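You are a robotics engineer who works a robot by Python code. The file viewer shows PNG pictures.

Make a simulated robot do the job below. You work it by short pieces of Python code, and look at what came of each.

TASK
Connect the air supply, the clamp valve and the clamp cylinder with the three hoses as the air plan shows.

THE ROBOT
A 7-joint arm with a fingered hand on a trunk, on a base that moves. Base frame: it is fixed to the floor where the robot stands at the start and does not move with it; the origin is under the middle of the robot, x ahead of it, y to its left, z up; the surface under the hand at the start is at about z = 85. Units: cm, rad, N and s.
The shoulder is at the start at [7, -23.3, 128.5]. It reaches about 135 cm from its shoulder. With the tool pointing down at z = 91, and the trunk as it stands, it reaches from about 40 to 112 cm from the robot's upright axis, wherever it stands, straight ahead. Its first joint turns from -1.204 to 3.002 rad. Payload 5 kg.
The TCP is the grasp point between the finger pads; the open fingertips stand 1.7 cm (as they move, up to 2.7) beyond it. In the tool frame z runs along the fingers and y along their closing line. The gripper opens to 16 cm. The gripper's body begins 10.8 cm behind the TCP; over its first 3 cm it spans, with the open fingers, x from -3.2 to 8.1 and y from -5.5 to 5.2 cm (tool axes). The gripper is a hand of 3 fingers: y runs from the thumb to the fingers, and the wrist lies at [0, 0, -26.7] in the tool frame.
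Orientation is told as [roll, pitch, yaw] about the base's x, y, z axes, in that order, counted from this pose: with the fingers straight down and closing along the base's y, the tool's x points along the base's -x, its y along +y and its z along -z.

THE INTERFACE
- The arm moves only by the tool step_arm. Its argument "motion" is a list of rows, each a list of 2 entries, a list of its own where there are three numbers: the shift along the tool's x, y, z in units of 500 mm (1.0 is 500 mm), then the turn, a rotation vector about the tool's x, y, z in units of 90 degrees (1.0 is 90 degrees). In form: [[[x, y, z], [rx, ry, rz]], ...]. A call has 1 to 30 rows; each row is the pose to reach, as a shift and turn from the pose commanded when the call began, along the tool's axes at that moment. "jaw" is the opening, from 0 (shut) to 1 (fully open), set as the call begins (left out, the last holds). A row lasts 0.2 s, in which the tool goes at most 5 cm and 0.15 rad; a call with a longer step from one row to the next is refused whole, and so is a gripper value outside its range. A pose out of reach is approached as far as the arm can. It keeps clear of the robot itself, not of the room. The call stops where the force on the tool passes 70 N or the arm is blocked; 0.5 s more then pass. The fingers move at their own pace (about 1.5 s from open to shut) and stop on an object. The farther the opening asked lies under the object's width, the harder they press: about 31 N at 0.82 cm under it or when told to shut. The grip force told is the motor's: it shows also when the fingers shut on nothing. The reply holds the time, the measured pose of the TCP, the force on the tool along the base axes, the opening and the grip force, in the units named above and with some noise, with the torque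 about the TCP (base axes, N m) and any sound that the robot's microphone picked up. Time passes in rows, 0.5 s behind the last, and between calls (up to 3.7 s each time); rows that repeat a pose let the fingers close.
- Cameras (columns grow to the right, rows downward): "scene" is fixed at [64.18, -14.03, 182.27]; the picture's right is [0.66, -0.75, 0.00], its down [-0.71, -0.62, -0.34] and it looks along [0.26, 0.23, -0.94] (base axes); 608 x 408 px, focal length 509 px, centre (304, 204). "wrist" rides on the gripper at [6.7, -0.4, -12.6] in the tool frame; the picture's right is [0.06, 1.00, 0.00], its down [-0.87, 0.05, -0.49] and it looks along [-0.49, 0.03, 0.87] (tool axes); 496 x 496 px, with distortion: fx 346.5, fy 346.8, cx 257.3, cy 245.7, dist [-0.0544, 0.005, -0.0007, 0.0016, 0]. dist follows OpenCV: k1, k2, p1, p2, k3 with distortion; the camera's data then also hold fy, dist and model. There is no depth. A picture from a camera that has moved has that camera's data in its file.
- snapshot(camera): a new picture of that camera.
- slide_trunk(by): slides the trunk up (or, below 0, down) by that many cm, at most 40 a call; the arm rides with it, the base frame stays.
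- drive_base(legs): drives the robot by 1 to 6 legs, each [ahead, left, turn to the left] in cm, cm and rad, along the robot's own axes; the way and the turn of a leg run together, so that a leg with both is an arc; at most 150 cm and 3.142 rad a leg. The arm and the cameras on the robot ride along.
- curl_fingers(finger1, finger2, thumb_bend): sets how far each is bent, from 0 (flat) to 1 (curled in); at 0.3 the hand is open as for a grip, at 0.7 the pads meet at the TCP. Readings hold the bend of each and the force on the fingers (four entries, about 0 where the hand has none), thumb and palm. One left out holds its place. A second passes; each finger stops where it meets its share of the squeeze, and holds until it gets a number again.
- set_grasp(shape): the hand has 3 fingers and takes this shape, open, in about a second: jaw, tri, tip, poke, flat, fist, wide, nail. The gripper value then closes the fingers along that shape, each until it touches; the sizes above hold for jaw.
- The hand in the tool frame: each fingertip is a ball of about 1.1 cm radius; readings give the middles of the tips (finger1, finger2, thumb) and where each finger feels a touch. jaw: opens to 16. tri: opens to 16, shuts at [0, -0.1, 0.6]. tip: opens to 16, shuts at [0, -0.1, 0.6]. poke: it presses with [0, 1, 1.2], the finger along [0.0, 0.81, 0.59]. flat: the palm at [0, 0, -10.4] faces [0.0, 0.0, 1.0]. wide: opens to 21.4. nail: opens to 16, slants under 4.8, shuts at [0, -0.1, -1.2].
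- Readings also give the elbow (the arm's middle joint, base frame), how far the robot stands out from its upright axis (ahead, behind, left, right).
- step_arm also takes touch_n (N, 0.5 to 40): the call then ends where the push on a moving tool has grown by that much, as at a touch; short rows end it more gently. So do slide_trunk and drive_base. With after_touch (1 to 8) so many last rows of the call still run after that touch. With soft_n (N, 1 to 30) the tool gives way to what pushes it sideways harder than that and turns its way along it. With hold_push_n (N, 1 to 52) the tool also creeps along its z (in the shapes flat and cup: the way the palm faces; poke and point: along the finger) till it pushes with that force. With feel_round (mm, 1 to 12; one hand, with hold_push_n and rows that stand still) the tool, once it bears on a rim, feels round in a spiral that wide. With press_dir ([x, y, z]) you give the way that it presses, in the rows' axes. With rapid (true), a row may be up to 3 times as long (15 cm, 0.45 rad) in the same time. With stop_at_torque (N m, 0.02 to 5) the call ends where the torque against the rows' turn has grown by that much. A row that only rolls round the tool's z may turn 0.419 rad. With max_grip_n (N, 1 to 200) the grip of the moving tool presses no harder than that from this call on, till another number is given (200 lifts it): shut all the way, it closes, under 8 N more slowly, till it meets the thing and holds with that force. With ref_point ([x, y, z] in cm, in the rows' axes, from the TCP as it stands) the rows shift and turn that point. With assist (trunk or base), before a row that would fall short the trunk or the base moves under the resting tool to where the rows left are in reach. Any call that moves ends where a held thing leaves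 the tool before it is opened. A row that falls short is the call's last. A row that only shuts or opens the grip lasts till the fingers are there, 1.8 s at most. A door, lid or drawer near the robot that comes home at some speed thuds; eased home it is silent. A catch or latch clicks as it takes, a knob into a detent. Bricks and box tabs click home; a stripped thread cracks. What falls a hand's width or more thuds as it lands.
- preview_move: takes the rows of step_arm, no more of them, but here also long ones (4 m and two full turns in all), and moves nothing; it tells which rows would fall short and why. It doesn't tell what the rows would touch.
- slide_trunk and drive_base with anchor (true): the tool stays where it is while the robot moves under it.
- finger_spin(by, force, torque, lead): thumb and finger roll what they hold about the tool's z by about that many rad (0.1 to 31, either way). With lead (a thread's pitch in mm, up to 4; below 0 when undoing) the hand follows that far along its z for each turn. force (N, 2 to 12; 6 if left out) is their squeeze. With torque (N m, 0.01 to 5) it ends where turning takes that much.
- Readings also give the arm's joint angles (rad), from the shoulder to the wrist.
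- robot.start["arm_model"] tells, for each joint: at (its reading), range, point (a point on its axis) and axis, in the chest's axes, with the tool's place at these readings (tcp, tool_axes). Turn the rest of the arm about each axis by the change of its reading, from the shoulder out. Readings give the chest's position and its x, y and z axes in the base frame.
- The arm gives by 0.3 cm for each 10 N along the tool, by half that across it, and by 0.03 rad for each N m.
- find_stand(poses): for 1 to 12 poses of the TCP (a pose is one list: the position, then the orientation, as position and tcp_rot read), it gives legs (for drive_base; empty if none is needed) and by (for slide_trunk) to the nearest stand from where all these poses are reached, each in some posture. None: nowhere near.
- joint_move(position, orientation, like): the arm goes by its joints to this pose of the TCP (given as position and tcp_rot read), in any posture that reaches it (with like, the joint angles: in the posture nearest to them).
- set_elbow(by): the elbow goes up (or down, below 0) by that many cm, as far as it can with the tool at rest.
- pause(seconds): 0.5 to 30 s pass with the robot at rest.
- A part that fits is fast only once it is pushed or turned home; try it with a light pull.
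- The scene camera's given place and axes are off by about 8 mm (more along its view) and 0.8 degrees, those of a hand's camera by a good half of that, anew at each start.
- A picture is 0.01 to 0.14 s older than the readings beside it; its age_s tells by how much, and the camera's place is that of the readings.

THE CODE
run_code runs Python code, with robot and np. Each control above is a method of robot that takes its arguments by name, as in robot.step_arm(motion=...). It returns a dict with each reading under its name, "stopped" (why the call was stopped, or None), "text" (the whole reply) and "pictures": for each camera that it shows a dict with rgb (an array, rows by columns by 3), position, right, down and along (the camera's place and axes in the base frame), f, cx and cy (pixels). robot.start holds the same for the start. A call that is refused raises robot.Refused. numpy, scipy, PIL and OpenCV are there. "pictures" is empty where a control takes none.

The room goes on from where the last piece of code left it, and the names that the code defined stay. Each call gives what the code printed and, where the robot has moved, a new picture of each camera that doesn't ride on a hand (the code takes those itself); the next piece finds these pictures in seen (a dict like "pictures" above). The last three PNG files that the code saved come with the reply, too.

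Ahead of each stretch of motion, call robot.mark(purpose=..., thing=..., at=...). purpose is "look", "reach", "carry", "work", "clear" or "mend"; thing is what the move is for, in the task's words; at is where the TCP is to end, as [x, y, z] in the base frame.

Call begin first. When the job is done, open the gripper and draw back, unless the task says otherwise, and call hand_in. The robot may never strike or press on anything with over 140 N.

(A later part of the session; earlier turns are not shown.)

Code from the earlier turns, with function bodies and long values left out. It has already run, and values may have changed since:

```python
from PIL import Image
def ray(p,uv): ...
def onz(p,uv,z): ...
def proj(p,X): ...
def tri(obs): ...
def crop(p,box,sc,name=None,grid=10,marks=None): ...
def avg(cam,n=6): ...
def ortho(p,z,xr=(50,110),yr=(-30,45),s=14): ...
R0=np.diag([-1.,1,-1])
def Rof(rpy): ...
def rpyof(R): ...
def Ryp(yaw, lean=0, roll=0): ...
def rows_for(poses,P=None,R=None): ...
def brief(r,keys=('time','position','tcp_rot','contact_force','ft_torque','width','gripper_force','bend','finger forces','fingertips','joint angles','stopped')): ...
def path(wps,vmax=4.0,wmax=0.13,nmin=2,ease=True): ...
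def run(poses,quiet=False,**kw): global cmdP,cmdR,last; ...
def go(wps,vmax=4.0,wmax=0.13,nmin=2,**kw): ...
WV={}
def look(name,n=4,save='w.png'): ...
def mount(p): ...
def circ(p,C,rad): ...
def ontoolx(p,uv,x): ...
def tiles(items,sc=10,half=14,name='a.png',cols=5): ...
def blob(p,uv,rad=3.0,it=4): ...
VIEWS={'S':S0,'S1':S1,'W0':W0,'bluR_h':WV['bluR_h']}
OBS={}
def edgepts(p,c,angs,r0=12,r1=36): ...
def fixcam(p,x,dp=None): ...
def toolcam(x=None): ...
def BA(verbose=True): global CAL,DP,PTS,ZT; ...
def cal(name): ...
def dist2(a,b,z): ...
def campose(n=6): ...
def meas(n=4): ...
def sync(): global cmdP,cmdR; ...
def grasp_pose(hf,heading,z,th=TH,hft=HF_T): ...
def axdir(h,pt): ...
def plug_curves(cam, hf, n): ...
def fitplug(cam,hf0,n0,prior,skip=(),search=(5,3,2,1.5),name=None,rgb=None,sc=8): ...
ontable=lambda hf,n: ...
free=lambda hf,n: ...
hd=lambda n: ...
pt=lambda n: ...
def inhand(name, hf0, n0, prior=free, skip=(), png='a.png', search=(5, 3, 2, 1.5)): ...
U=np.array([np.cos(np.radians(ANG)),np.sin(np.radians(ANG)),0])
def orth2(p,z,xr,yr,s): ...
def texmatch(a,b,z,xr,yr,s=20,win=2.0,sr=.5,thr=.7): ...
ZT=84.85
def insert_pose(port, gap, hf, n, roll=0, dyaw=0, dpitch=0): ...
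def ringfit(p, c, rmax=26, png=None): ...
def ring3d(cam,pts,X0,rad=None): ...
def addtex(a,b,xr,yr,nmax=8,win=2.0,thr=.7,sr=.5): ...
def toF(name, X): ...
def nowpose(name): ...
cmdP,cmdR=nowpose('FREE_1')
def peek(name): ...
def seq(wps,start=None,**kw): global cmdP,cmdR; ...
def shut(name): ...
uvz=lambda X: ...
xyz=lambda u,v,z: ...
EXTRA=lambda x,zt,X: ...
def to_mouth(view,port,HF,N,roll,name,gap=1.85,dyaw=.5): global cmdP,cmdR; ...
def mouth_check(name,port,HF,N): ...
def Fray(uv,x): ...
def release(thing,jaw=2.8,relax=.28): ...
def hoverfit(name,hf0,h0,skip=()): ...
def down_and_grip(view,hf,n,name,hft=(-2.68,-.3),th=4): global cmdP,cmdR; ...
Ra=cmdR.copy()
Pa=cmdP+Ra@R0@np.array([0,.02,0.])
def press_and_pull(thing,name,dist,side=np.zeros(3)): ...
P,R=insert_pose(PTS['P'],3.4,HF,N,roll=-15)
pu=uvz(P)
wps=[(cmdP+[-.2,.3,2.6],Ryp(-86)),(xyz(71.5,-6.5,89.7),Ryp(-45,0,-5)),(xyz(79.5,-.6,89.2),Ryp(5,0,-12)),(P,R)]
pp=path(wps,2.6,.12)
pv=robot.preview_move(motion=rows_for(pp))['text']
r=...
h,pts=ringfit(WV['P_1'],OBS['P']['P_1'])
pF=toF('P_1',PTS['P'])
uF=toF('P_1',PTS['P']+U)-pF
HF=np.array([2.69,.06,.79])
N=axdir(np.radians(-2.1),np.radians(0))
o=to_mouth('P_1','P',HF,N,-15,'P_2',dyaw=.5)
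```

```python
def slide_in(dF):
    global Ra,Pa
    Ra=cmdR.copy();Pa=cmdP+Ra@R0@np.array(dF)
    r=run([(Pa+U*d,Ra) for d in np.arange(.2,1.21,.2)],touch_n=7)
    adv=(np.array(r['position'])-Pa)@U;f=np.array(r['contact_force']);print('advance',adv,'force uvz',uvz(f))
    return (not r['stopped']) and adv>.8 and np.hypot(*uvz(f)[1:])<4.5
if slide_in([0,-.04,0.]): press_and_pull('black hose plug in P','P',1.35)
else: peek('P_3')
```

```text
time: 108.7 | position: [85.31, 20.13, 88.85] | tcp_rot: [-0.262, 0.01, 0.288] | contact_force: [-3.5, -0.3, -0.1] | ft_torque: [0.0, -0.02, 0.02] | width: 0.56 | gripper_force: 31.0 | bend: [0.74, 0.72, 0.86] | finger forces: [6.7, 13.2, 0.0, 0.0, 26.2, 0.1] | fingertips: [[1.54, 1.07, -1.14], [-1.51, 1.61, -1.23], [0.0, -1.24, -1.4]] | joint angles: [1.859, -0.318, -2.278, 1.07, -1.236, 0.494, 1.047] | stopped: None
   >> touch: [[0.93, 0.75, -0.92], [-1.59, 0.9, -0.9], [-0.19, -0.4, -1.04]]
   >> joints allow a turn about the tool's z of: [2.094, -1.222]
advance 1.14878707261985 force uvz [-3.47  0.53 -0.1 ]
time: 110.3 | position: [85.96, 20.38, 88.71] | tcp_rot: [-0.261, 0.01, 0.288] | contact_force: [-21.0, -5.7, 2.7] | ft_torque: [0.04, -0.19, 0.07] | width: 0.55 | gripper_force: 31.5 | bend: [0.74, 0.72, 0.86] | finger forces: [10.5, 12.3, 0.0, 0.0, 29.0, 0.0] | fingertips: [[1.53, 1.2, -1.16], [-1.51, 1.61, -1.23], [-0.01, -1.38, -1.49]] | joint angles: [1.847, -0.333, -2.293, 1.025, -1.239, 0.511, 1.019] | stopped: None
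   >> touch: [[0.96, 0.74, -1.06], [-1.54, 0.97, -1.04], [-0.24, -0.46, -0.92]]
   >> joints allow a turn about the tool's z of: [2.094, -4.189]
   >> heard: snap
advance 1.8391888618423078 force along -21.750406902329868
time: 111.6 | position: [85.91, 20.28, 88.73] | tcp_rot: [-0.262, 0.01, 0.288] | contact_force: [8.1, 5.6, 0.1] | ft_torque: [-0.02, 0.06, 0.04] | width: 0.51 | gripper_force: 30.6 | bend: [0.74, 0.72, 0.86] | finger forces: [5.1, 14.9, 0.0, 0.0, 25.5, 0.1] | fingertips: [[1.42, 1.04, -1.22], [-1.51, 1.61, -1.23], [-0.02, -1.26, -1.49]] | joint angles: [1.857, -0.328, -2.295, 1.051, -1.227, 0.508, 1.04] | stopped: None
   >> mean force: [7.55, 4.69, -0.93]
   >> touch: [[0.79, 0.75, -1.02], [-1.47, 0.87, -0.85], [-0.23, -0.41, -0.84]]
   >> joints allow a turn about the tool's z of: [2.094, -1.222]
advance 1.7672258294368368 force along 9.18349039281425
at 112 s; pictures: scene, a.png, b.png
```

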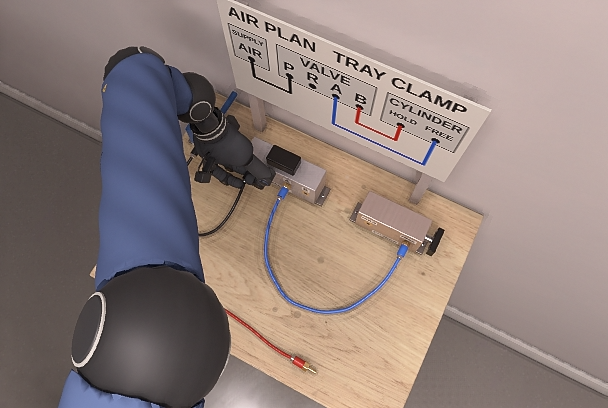

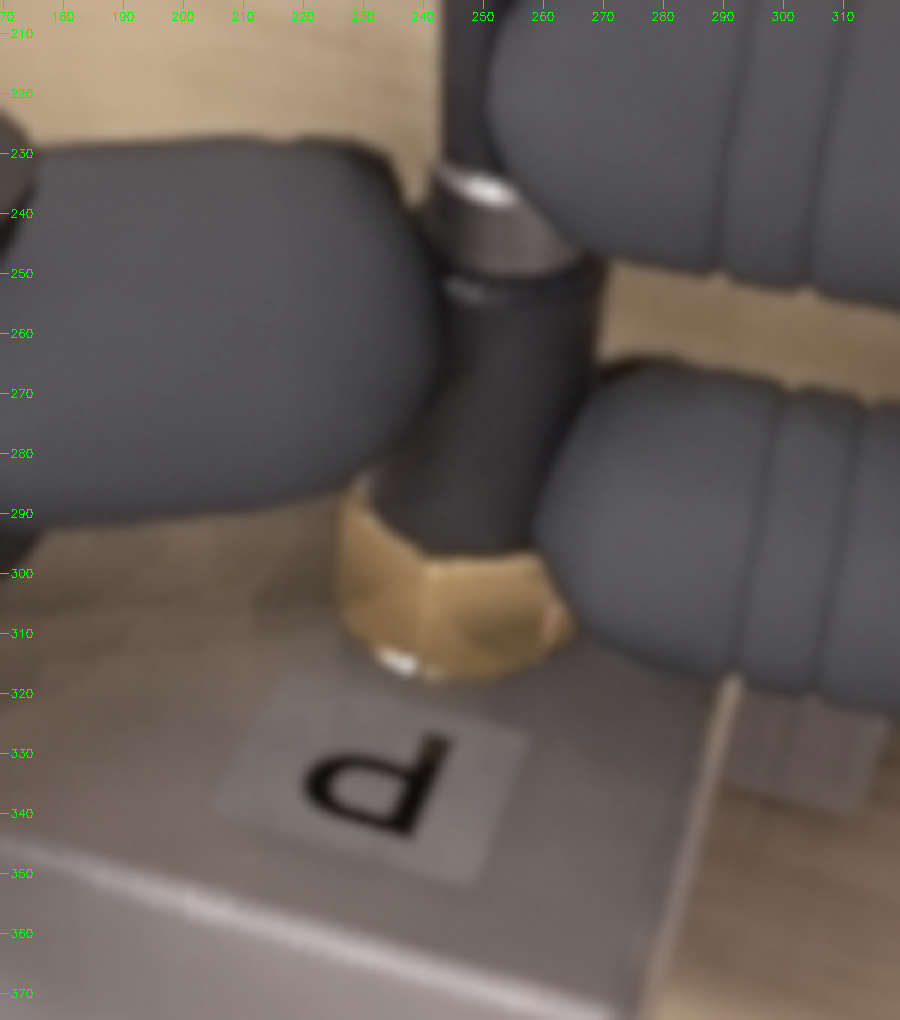

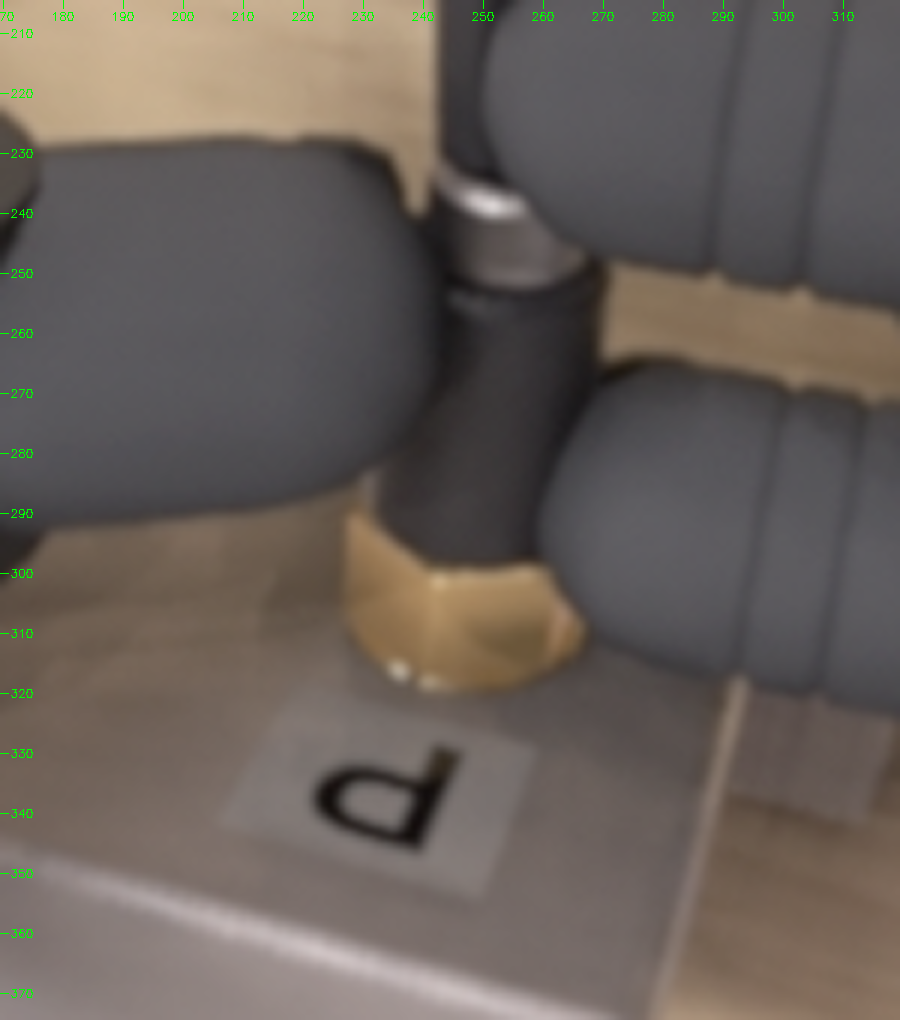

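```python
hf0=np.array([66.9,-11.8,85.72]);h0=-78.8
Pg,Rg=grasp_pose(hf0,h0,88.0,th=5,hft=(-2.68,-.3));print(Pg)
release('black hose plug in P',jaw=2.7)
robot.mark(purpose='reach',thing='red hose, right plug',at=list(map(float,Pg)))
pp=path([(np.array([79.,14,94.5]),Ryp(-3,0,-8)),(Pg+[1.5,3,4],Ryp(-66)),(Pg,Rg)]);pv=robot.preview_move(motion=rows_for(pp))['text'];print(len(pp),pv)
if pv.startswith('every'):
    r=run(pp)
    hf,n=hoverfit('redR_h',hf0,h0,skip=('stL','stR'))
```

```text
[66.44 -9.14 88.  ]
[84.52, 20.88, 92.82] 2.7 [0.0, 1.2, 0.4] None
13 every row is in reach
fingertips at the last pose, as now bent (base frame): [[68.5, -7.2, 89.3], [69.3, -10.2, 89.4], [64.1, -10.1, 89.5]]
time: 116.6 | position: [66.71, -9.5, 88.32] | tcp_rot: [-0.004, 0.005, -1.279] | contact_force: [-0.1, 0.7, -0.6] | ft_torque: [0.03, -0.03, -0.03] | width: 2.7 | gripper_force: 0.1 | bend: [0.68, 0.68, 0.53] | finger forces: [0.0, 0.0, 0.1, 0.0, 0.1, 0.1] | fingertips: [[1.53, 2.55, -1.11], [-1.44, 2.49, -1.15], [0.01, -2.57, -1.26]] | joint angles: [1.84, 0.508, -2.021, 2.011, -1.187, 0.082, 2.745] | stopped: None
   >> joints allow a turn about the tool's z of: [0.175, -5.76]
[ 66.92 -11.64  85.72] -80.7 0.4 0.71 28 F [ 2.26 -0.5  -2.4 ]
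at 117 s; pictures: scene, w.png, a.png
```

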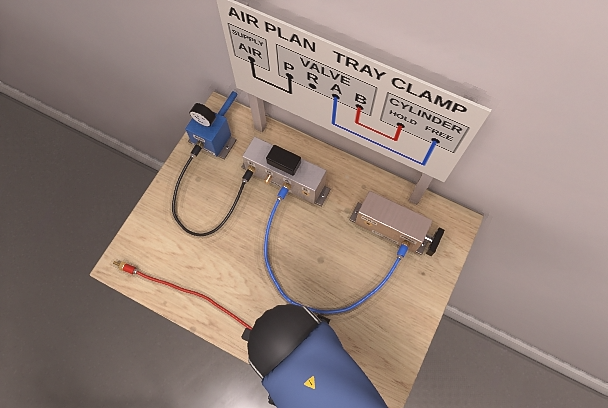

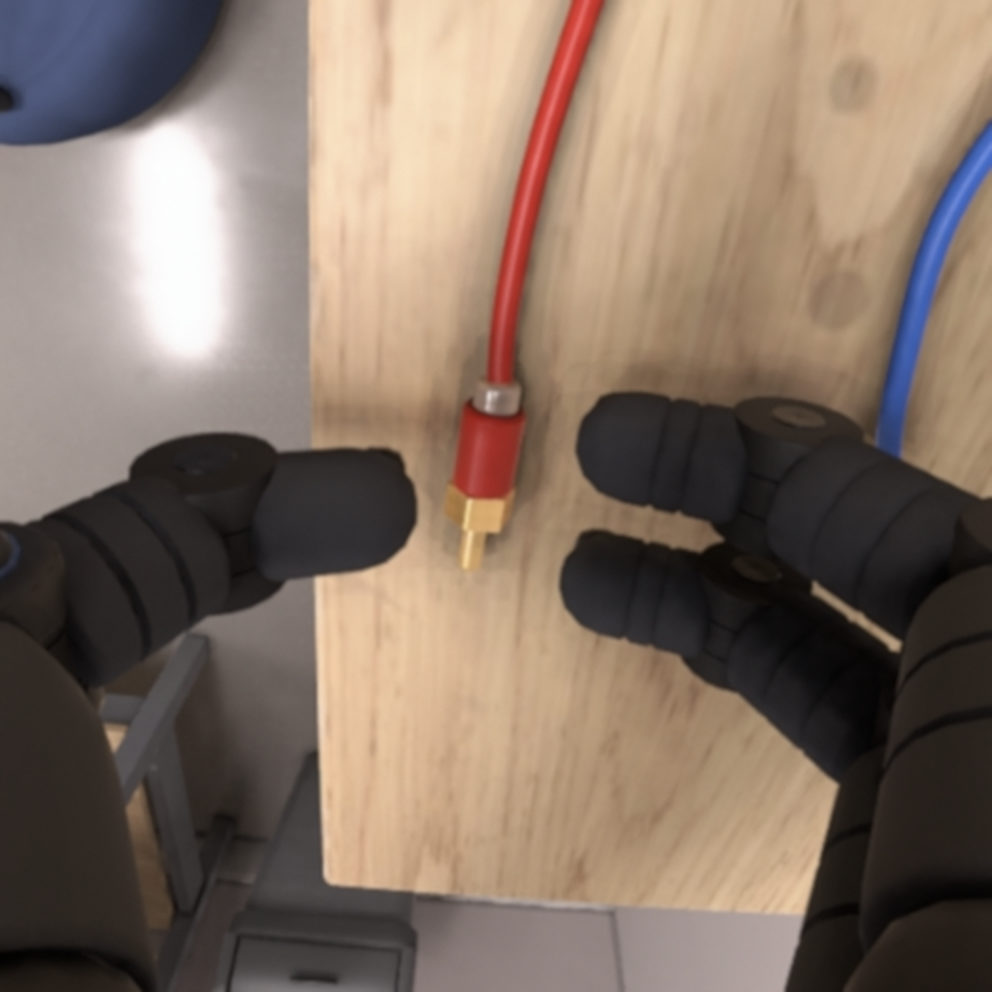

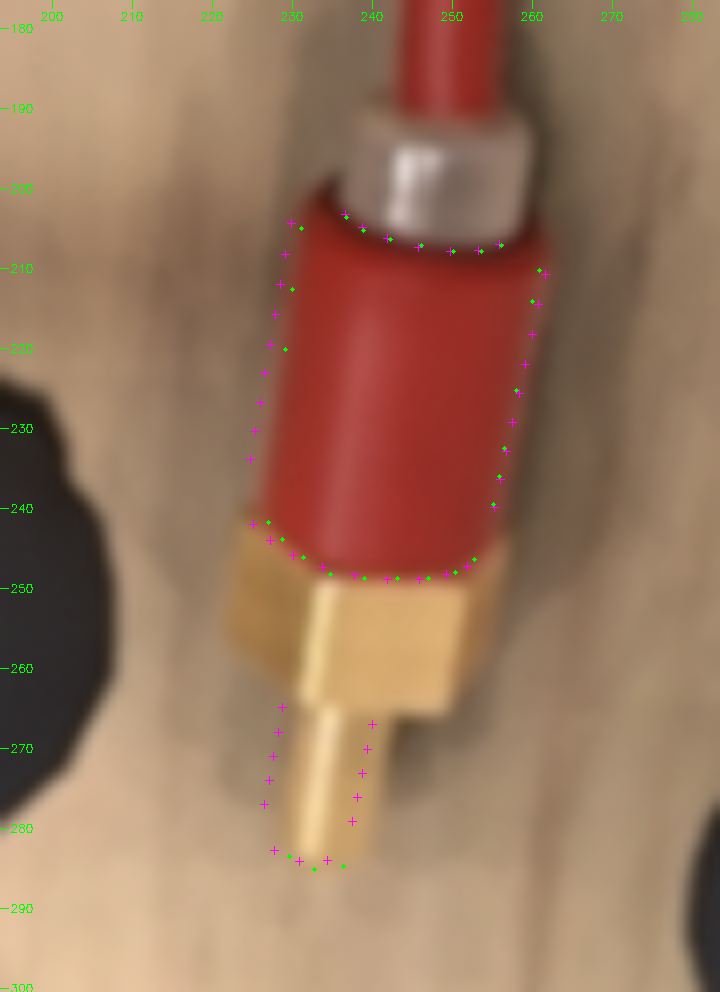

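```python
def manual(view,hf,fer,stem,hexc):
    q=cal(view);za=ZT+.76
    a=onz(q,fer,za);b=onz(q,stem,za);c=onz(q,hexc,za);d=b-a;n=d/np.linalg.norm(d);hf=c+n*((hf-c)@n);print(hf,hd(n),toF(view,hf));return hf,n
hf,n=manual('redR_h',hf,(248,200),(234.2,281),(240.2,250))
robot.mark(purpose='reach',thing='red hose, right plug',at=[66.5,-9.0,84.9])
o=down_and_grip('redR_h',hf,n,'redR_g',hft=(-2.66,-.28),th=5)
```

```text
[ 67.06 -11.61  85.72] -79.3 [ 2.27 -0.36 -2.39]
[66.52, -9.08, 85.26] [0.0, -0.5, 0.3] [0.0, 0.0, 0.0, 0.1, 0.0, 0.0] None
[66.44, -9.02, 84.82] [0.0, 0.7, 3.2] [1.6, 0.2, 0.0, 0.0, 1.2, 0.1] ['touch: [[1.47, 1.86, -0.25], [-1.52, 2.01, -0.24], [-0.06, -2.61, -0.22]]']
before [ 3.21 -0.39  0.35] -5.2 4.4 (0.4, 45)
not closing
at 119 s; pictures: scene, w.png, a.png
```

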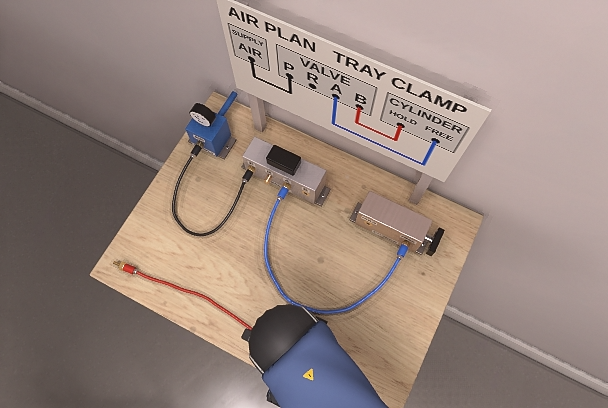

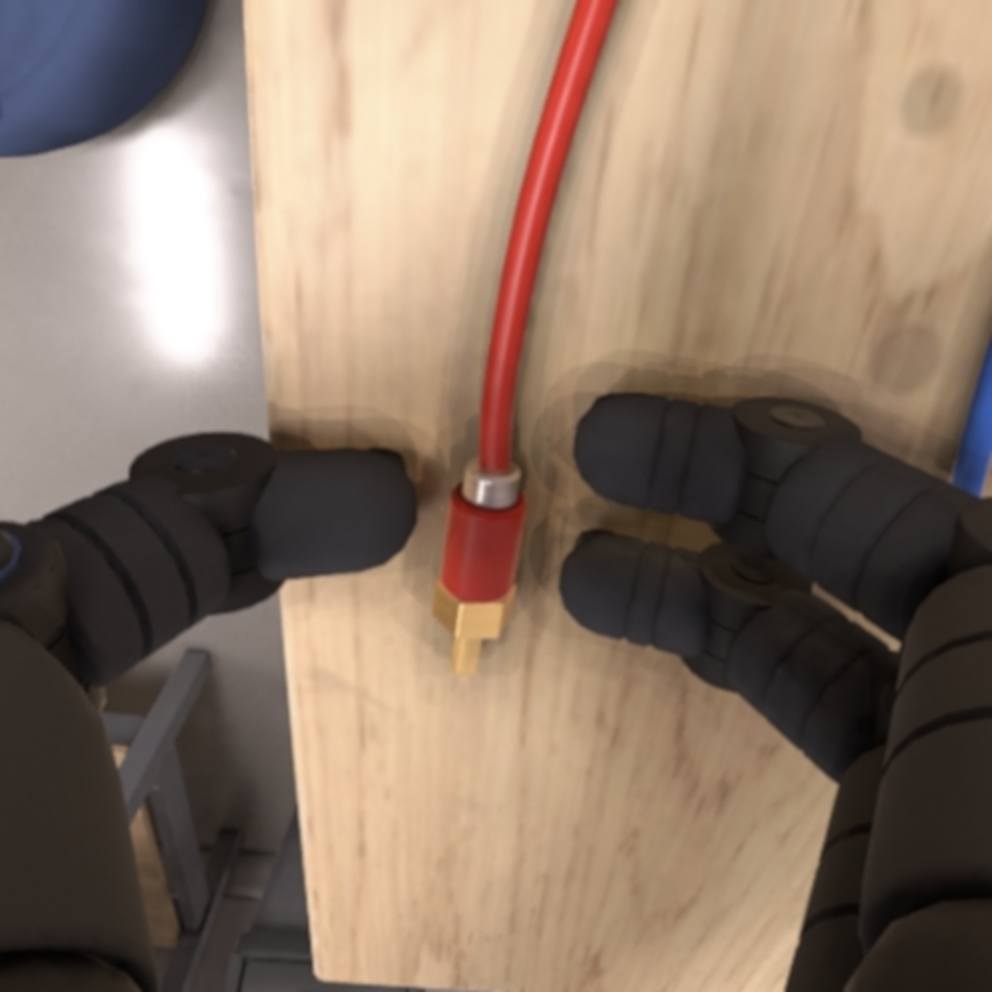

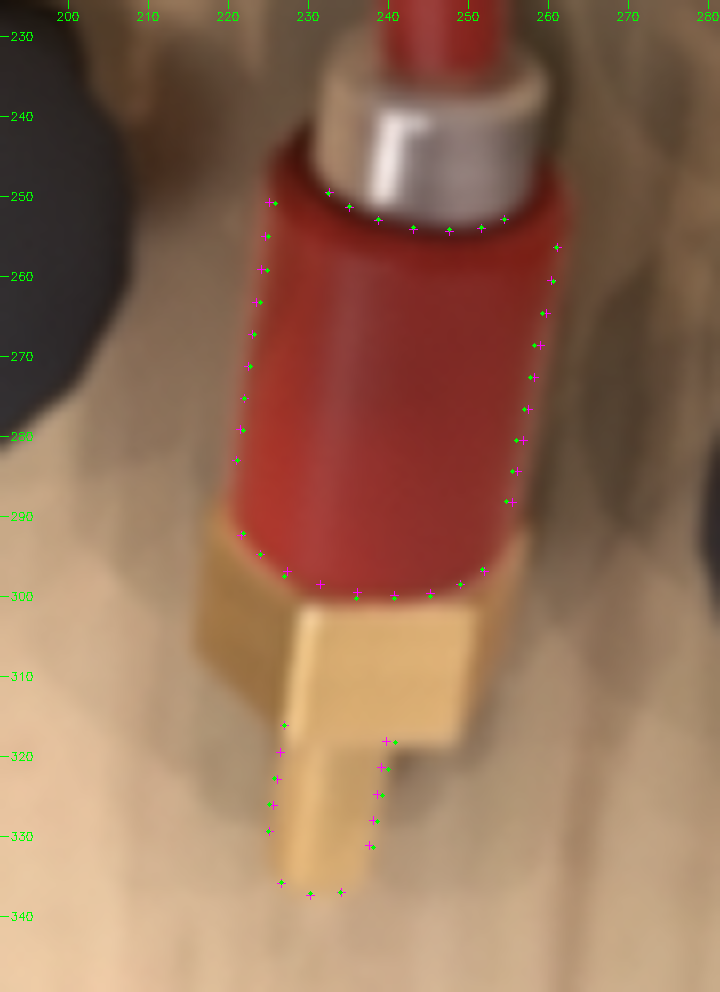

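```python
def shut(name):
    r=run([(cmdP,cmdR)]*10,jaw=0,hold_push_n=3)
    look(name)
    o=inhand(name,[2.72,-.15,.88],axdir(0,0),lambda hf,n:[(hf[2]-.88)/.005],search=(5,3,2,1.5));print(o[0],hd(o[1]),pt(o[1]),o[2:]);return o
o=shut('redR_g')
```

```text
time: 121.2 | position: [66.45, -9.01, 84.81] | tcp_rot: [-0.001, -0.001, -1.297] | contact_force: [-0.1, 0.0, 1.8] | ft_torque: [0.0, 0.0, 0.02] | width: 0.48 | gripper_force: 21.9 | bend: [0.75, 0.73, 0.59] | finger forces: [6.9, 10.4, 0.1, 0.0, 22.4, 0.0] | fingertips: [[1.54, 0.66, -1.27], [-1.47, 1.55, -1.15], [-0.04, -1.61, -1.39]] | joint angles: [1.789, 0.494, -2.032, 1.993, -1.173, 0.03, 2.758] | stopped: None
   >> mean force: [0.47, 0.24, 3.11]
   >> touch: [[0.87, 0.4, -0.86], [-1.52, 0.66, -1.07], [-0.02, -0.68, -1.07]]
   >> joints allow a turn about the tool's z of: [0.175, -5.76]
[ 2.82 -0.06  0.88] -0.1 0.6 (0.5, 31)
at 121 s; pictures: scene, w.png, a.png
```

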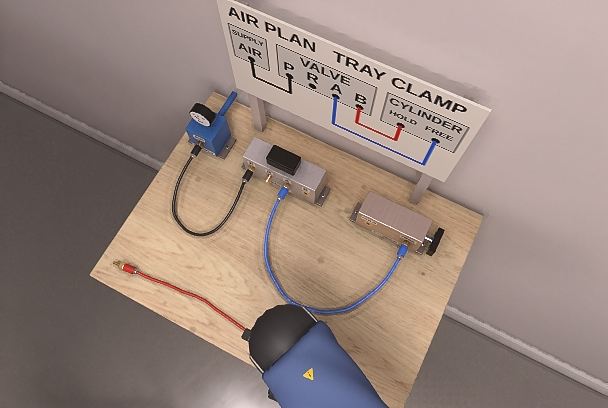

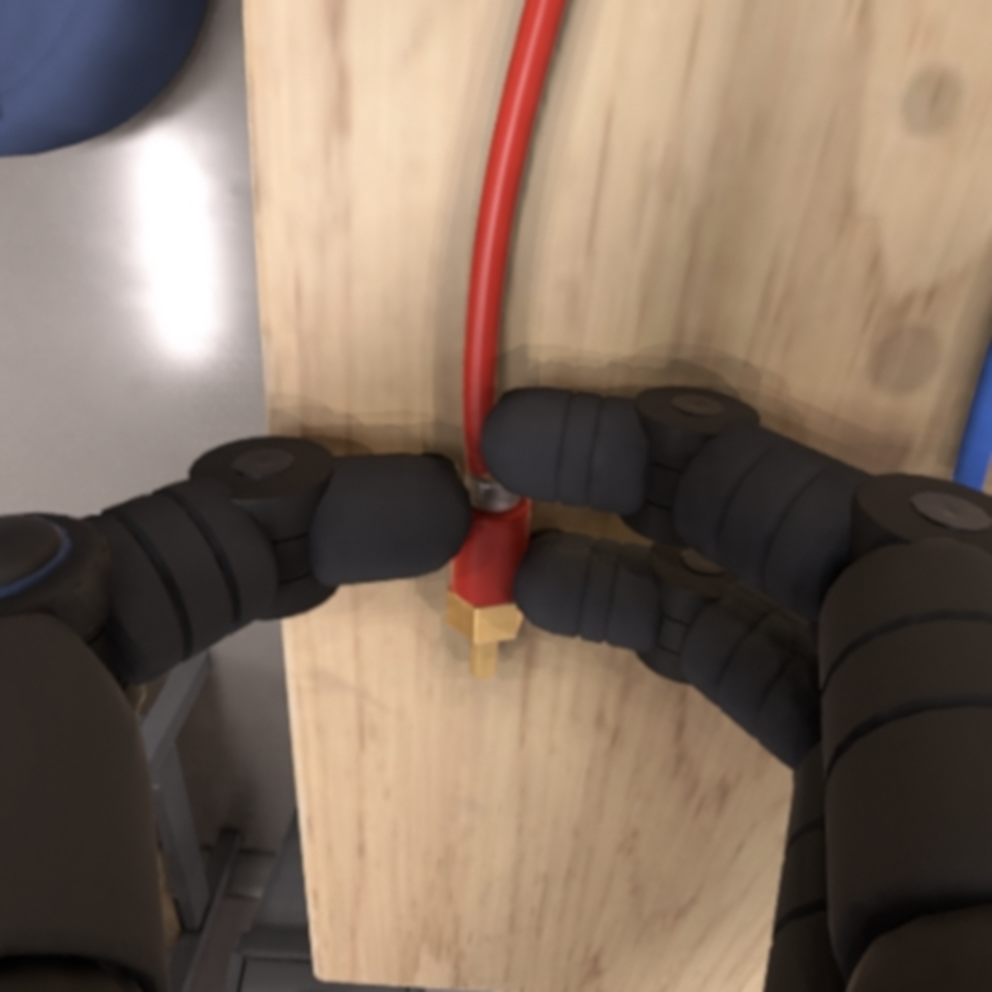

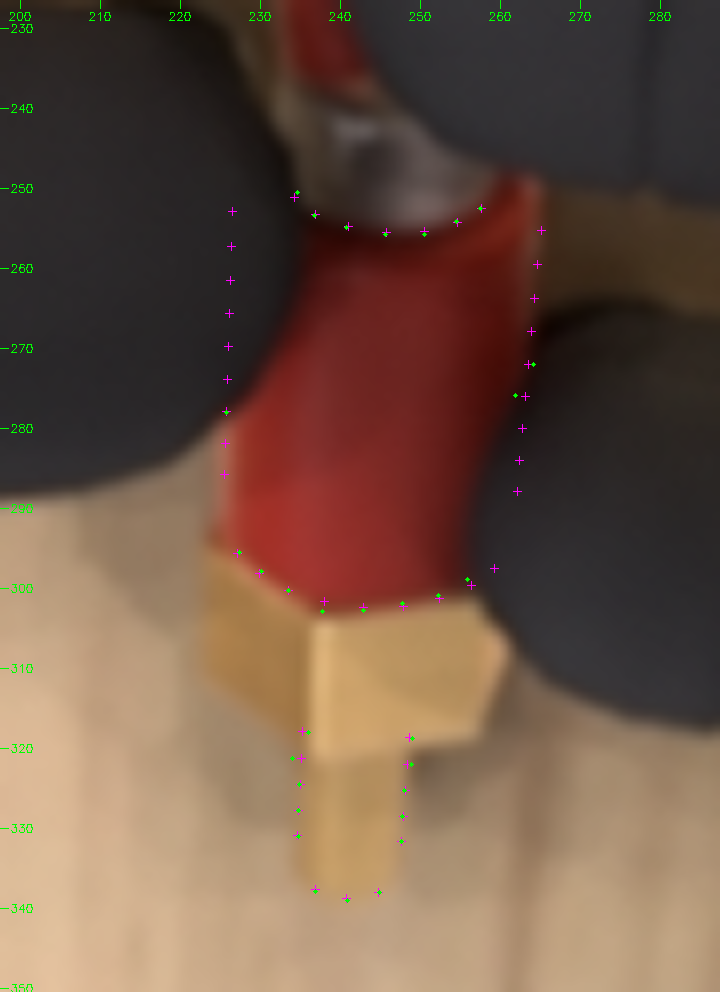

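```python
HF=np.array([2.8,-.1,.8]);N=axdir(0,0)
P,R=insert_pose(PTS['HOLD'],3.4,HF,N,roll=0);pu=uvz(P);print(pu,uvz(cmdP))
wps=[(cmdP+xyz(.4,-.4,2.5),Ryp(-72)),(xyz(70,-26,91.),Ryp(-42)),(xyz(79.5,-25.6,89.8),Ryp(1)),(P,R)]
pp=path(wps,2.6,.12);pv=robot.preview_move(motion=rows_for(pp))['text'];print(len(pp),pv)
if pv.startswith('every'):
    robot.mark(purpose='carry',thing='red hose plug to cylinder port HOLD',at=list(map(float,P)))
    r=run(pp)
    p=look('HOLD_1')
    o=inhand('HOLD_1',HF,N,lambda hf,n:[(hf[0]-2.8)/.02],search=(5,3,2,1.5));print(o[0],hd(o[1]),pt(o[1]),o[2:])
    print(proj(cal(p),PTS['HOLD']))
```

```text
[ 84.77 -25.25  88.64] [ 62.51 -24.27  84.81]
14 every row is in reach
fingertips at the last pose, as now bent (base frame): [[86.7, -4.5, 89.8], [89.4, -3.0, 89.8], [88.7, -6.4, 90.0]]
time: 124.5 | position: [88.42, -4.9, 88.8] | tcp_rot: [-0.006, 0.001, 0.234] | contact_force: [0.1, -0.1, -0.4] | ft_torque: [0.01, -0.01, 0.01] | width: 0.23 | gripper_force: 21.6 | bend: [0.75, 0.73, 0.59] | finger forces: [5.2, 9.7, 0.0, 0.1, 20.8, 0.0] | fingertips: [[1.48, 0.64, -1.09], [-1.47, 1.44, -1.21], [-0.01, -1.47, -1.42]] | joint angles: [1.883, 0.227, -2.215, 1.417, -1.051, 0.377, 0.956] | stopped: None
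   >> touch: [[0.71, 0.38, -0.96], [-1.46, 0.73, -0.97], [0.07, -0.74, -1.06]]
   >> joints allow a turn about the tool's z of: [2.094, -4.189]
[ 2.8  -0.11  0.78] -2.3 0.8 (0.46, 30)
[240.43 357.44]
at 125 s; pictures: scene, w.png, a.png
```

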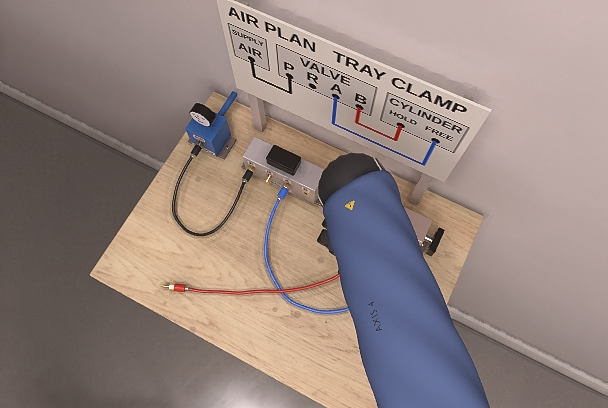

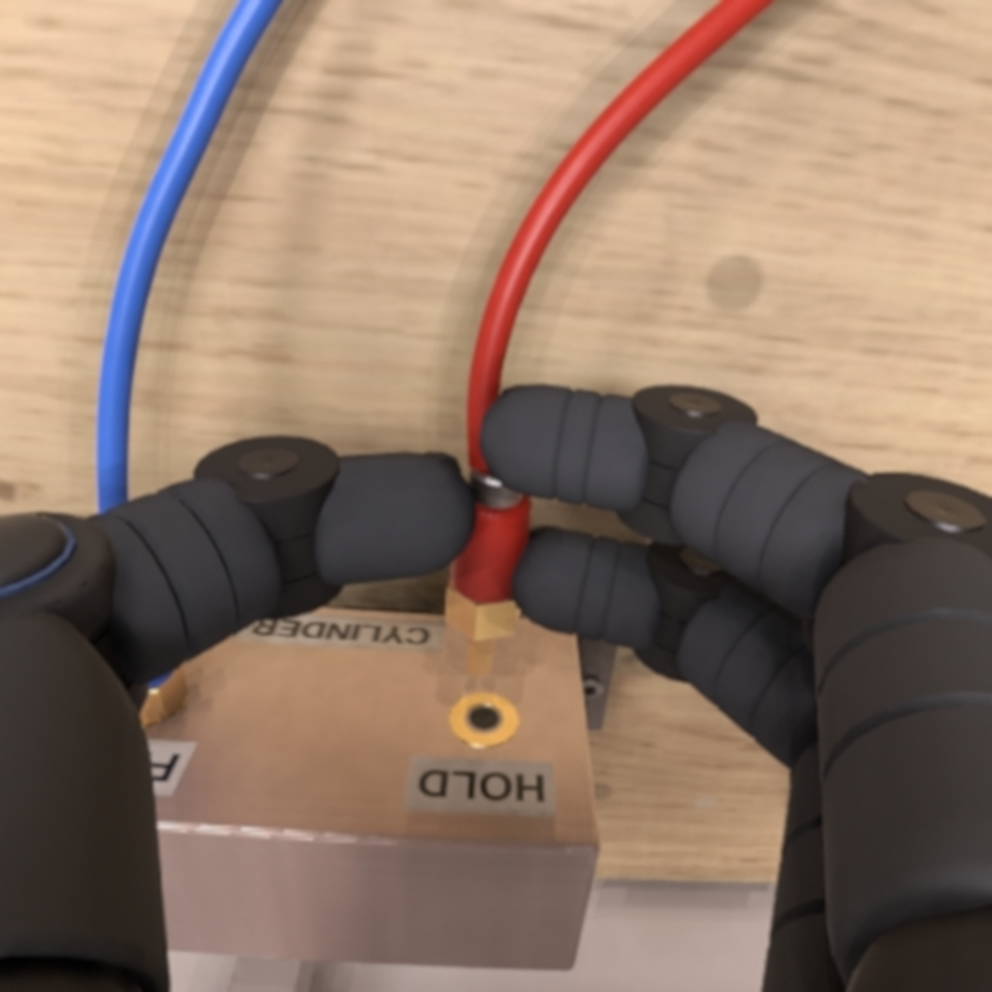

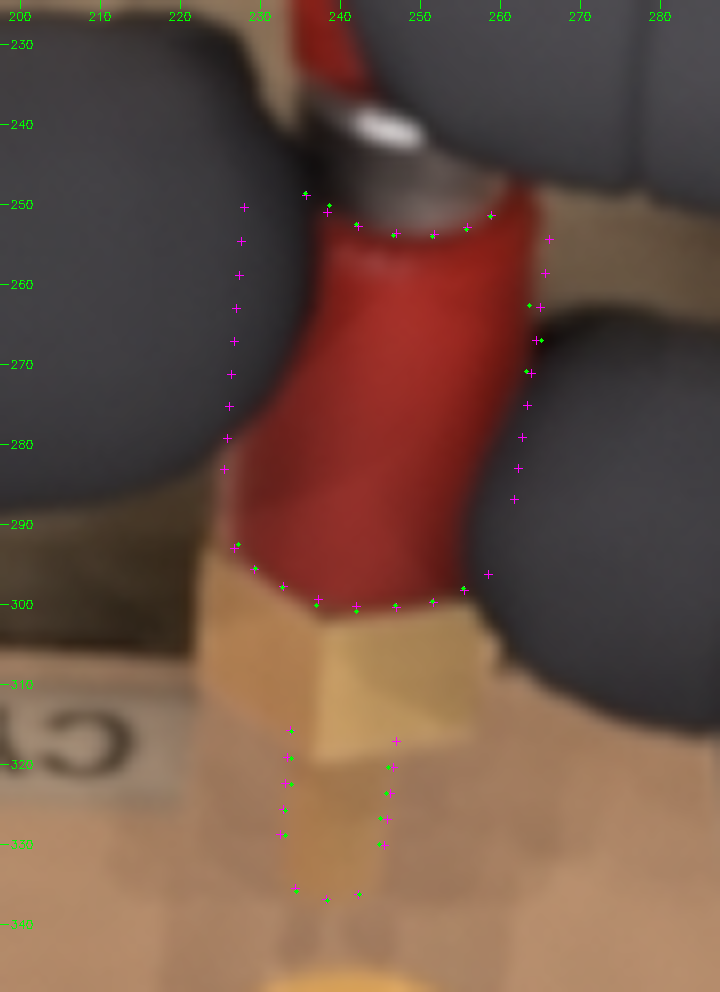

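```python
VIEWS['HOLD_1']=WV['HOLD_1'];OBS['HOLD']['HOLD_1']=blob(WV['HOLD_1'],(242,358.5),7);OBS['knot2']['HOLD_1']=(367.2,140.7);print(OBS['HOLD'])
BA(False);print(DP['HOLD_1'])
h,pts=ringfit(WV['HOLD_1'],OBS['HOLD']['HOLD_1']);print(ring3d(cal('HOLD_1'),pts,PTS['HOLD']))
pF=toF('HOLD_1',PTS['HOLD']);uF=toF('HOLD_1',PTS['HOLD']+U)-pF;print('port in F',pF,hd(uF),pt(uF))
HF=np.array([2.8,-.11,.78]);N=axdir(np.radians(-2.),np.radians(0))
robot.mark(purpose='work',thing='red hose plug into cylinder port HOLD',at=list(map(float,insert_pose(PTS['HOLD'],0,HF,N,0)[0])))
o=to_mouth('HOLD_1','HOLD',HF,N,0,'HOLD_2',dyaw=0)
```

```text
{'S': (367.8, 223.3), 'W0': (105.53, 314.9), 'HOLD_1': (241.38, 358.49)}
wrist [ 0.27 -0.05  0.18] [ 0.26  0.49 -0.01] scene [-0.18  0.04 -0.22] [-0.   -0.08  0.4 ] table 84.97 +- 0.05 rad 1.064 cost 30.0
AIR [85.65 33.05 89.48] [0.09 0.06 0.08]
P [88.46 21.42 89.46] [0.09 0.05 0.08]
A [90.3  13.63 89.47] [0.08 0.05 0.07]
B [91.21  9.76 89.48] [0.08 0.05 0.08]
HOLD [94.37 -3.38 89.47] [0.08 0.05 0.08]
FREE [ 96.21 -11.17  89.44] [0.07 0.04 0.07]
[ 0.   -0.01 -0.01 -0.    0.   -0.  ]
(array([94.37, -3.36, 89.52]), np.float64(0.8439522263467902), np.float64(0.019158215754172647))
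port in F [6.02 0.02 0.71] -0.0 0.1
time: 125.8 | position: [89.72, -4.34, 88.65] | tcp_rot: [0.003, -0.002, 0.267] | contact_force: [0.3, -0.3, 0.2] | ft_torque: [-0.01, 0.05, -0.02] | width: 0.23 | gripper_force: 21.7 | bend: [0.75, 0.73, 0.59] | finger forces: [5.1, 9.8, 0.1, 0.0, 20.7, 0.0] | fingertips: [[1.48, 0.64, -1.09], [-1.47, 1.44, -1.21], [-0.01, -1.47, -1.42]] | joint angles: [1.854, 0.227, -2.175, 1.372, -1.086, 0.367, 0.887] | stopped: None
   >> touch: [[0.69, 0.41, -0.93], [-1.48, 0.69, -0.9], [0.02, -0.66, -1.04]]
   >> joints allow a turn about the tool's z of: [2.269, -4.014]
plug [ 3.16 -0.12  0.43] -2.1 4.6 (0.44, 29) tip [ 4.66 -0.17  0.55]
port by pose [ 4.63 -0.19  0.82]
at 126 s; pictures: scene, a.png, b.png
```

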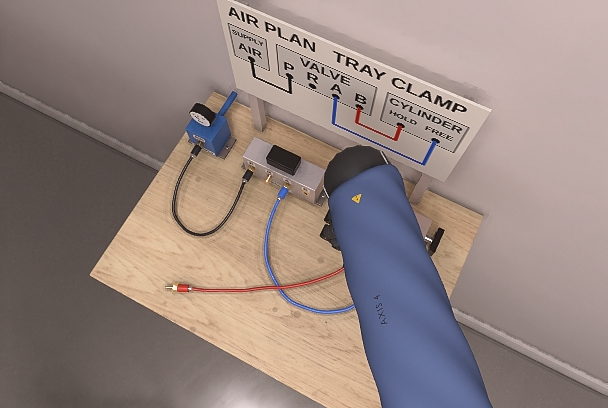

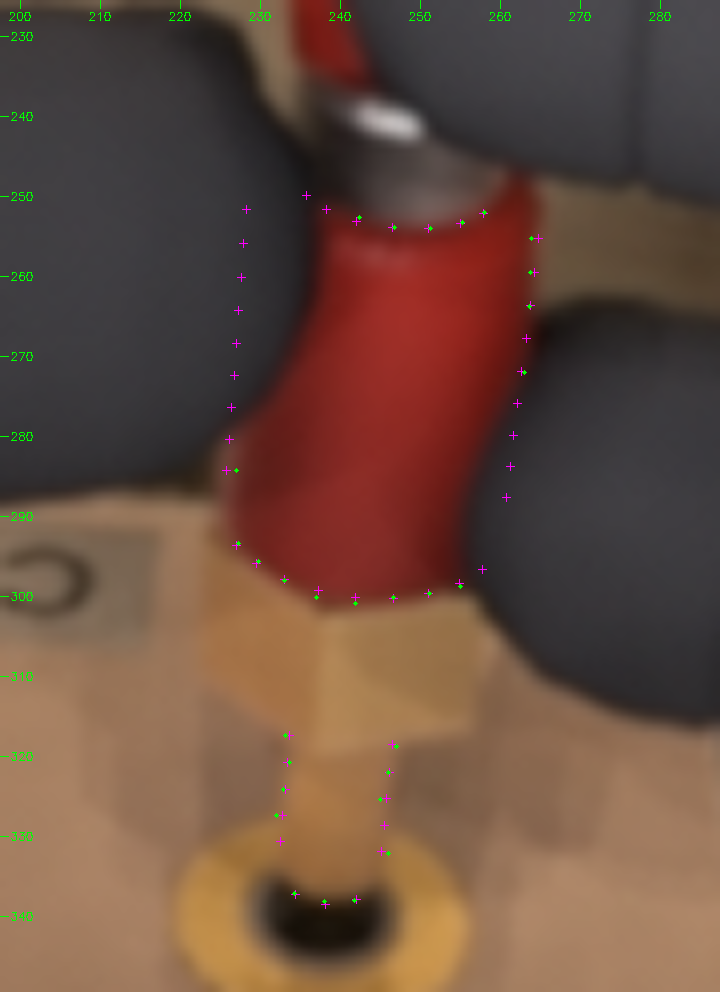

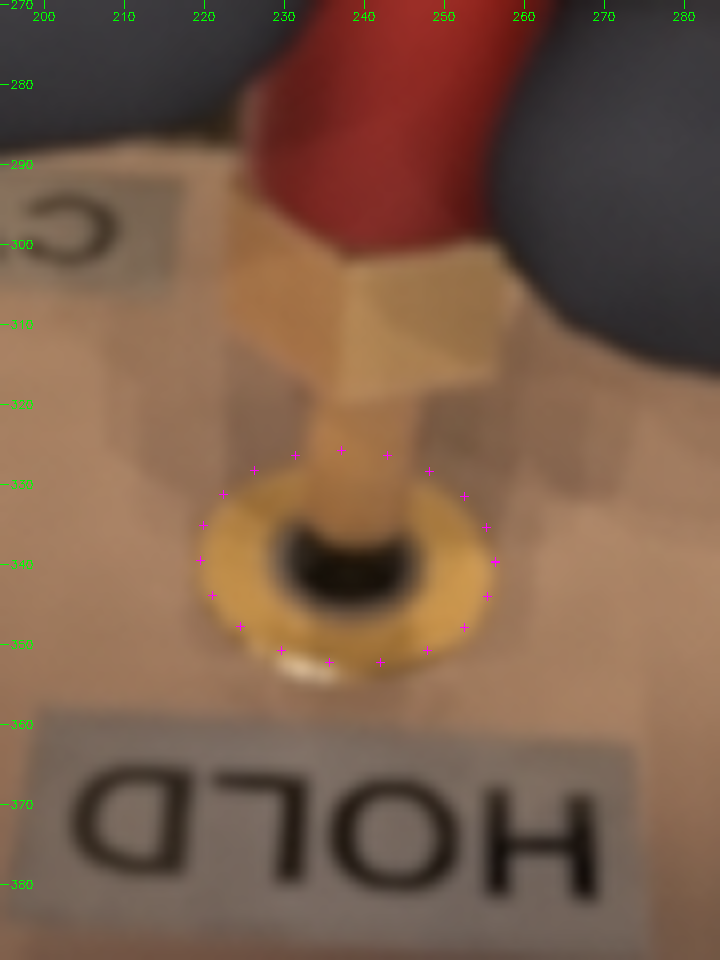

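```python
if slide_in([0,-.01,0.06]): press_and_pull('red hose plug in HOLD','HOLD',1.45)
else: peek('HOLD_3')
```

```text
time: 127.5 | position: [90.72, -4.18, 88.67] | tcp_rot: [0.001, -0.002, 0.267] | contact_force: [-3.6, -0.9, 0.8] | ft_torque: [0.02, -0.01, -0.01] | width: 0.15 | gripper_force: 30.6 | bend: [0.75, 0.73, 0.86] | finger forces: [6.0, 14.3, 0.1, 0.0, 27.6, 0.0] | fingertips: [[1.48, 0.64, -1.09], [-1.57, 1.46, -1.17], [-0.01, -1.38, -1.38]] | joint angles: [1.848, 0.209, -2.178, 1.332, -1.091, 0.382, 0.867] | stopped: None
   >> touch: [[0.65, 0.5, -0.85], [-1.58, 0.7, -1.0], [-0.02, -0.65, -1.0]]
   >> joints allow a turn about the tool's z of: [2.269, -4.014]
advance 0.9145706632610711 force uvz [-3.71 -0.03  0.8 ]
time: 129.4 | position: [91.67, -3.98, 88.85] | tcp_rot: [0.001, -0.002, 0.269] | contact_force: [-24.2, -5.2, 3.1] | ft_torque: [0.09, -0.2, 0.05] | width: 0.16 | gripper_force: 31.3 | bend: [0.75, 0.73, 0.86] | finger forces: [13.7, 15.4, 0.1, 0.1, 29.7, 0.0] | fingertips: [[1.48, 0.64, -1.09], [-1.57, 1.46, -1.17], [-0.01, -1.38, -1.38]] | joint angles: [1.838, 0.194, -2.183, 1.29, -1.094, 0.398, 0.845] | stopped: None
   >> touch: [[0.83, 0.57, -0.93], [-1.49, 0.73, -0.99], [0.03, -0.69, -0.97]]
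   >> joints allow a turn about the tool's z of: [2.269, -4.014]
   >> heard: snap
advance 1.8850111604100475 force along -24.74526796567448
time: 130.7 | position: [91.53, -3.97, 88.68] | tcp_rot: [0.003, -0.004, 0.267] | contact_force: [11.4, 1.4, -0.3] | ft_torque: [-0.01, 0.08, -0.02] | width: 0.15 | gripper_force: 30.7 | bend: [0.75, 0.73, 0.86] | finger forces: [3.7, 14.2, 0.0, 0.1, 27.7, 0.0] | fingertips: [[1.48, 0.64, -1.09], [-1.57, 1.46, -1.17], [-0.01, -1.38, -1.38]] | joint angles: [1.843, 0.204, -2.175, 1.312, -1.096, 0.386, 0.855] | stopped: None
   >> mean force: [9.65, 1.62, 1.0]
   >> touch: [[0.7, 0.36, -1.0], [-1.49, 0.72, -1.01], [-0.04, -0.63, -1.01]]
   >> joints allow a turn about the tool's z of: [2.269, -4.014]
advance 1.7512138251929312 force along 11.41184060193178
at 131 s; pictures: scene, a.png, b.png
```

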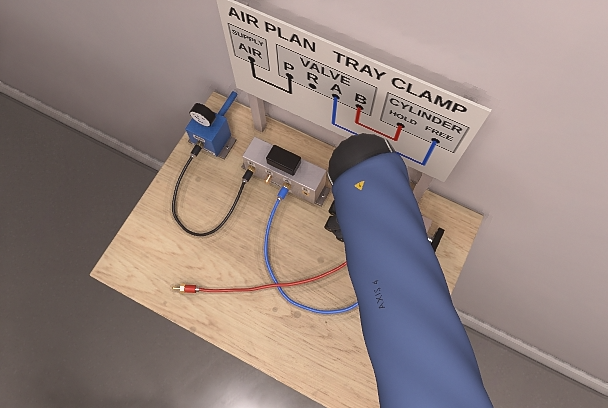

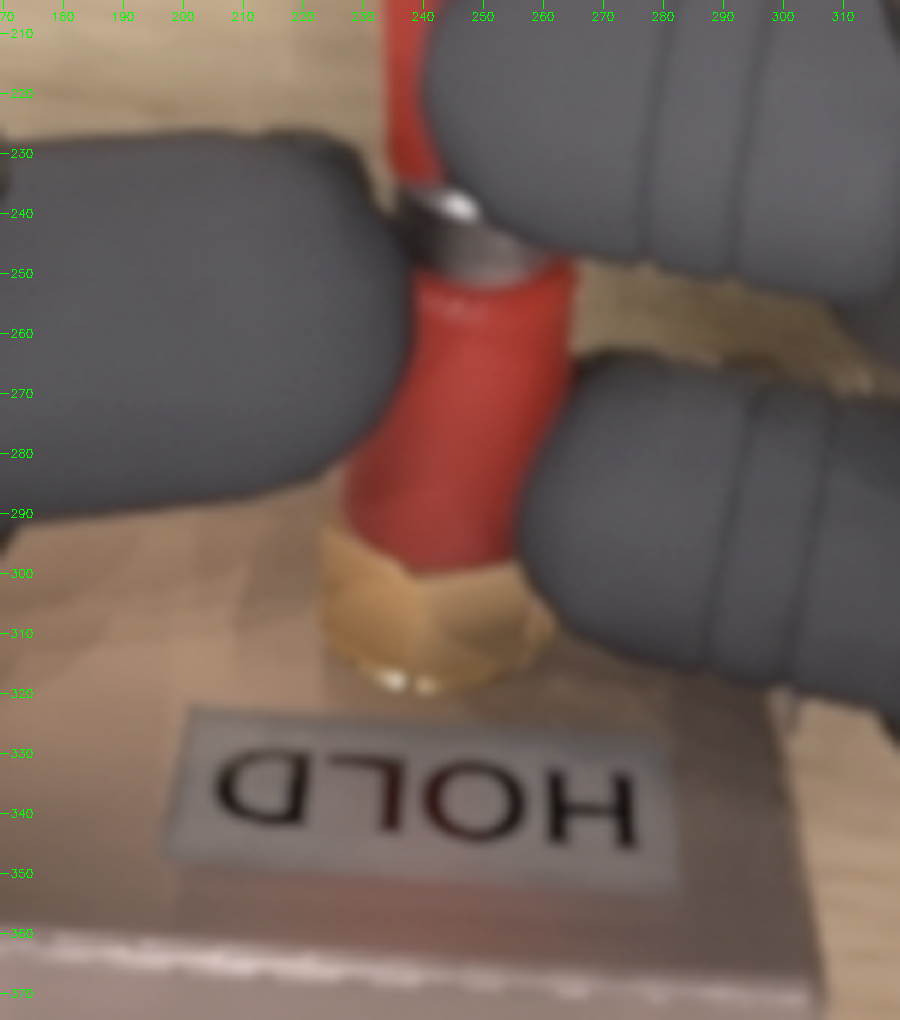

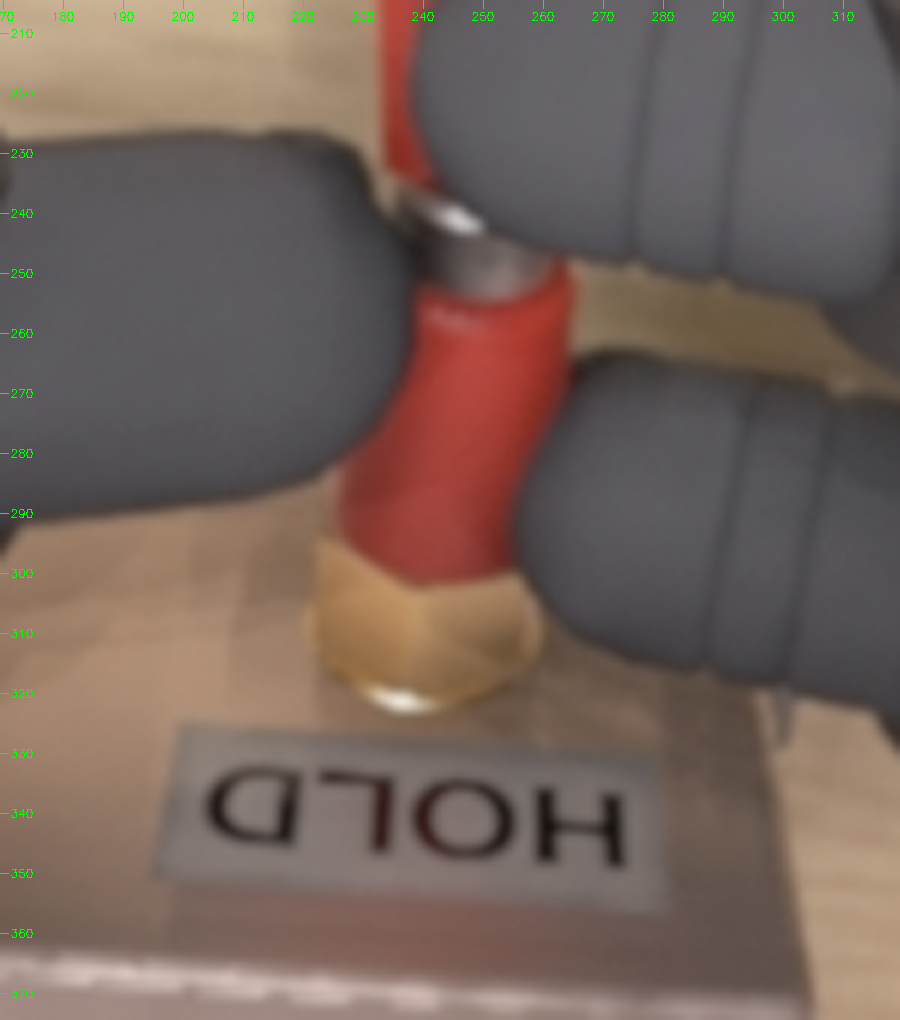

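```python
S5=avg('scene');q=fixcam(S5,CAL)
Image.fromarray(ortho(q,85.72,(56,92),(-4,28),30)).save('a.png')
for nm,uv in(('fer',(196.7,290)),('tip',(173,287.5))): print(nm,onz(q,uv,85.72))
crop(q,(165,275,215,302),16,'b.png',grid=5);
```

```text
fer [63.8  13.4  85.72]
tip [61.18 17.17 85.72]
at 131 s; pictures: a.png, b.png
```

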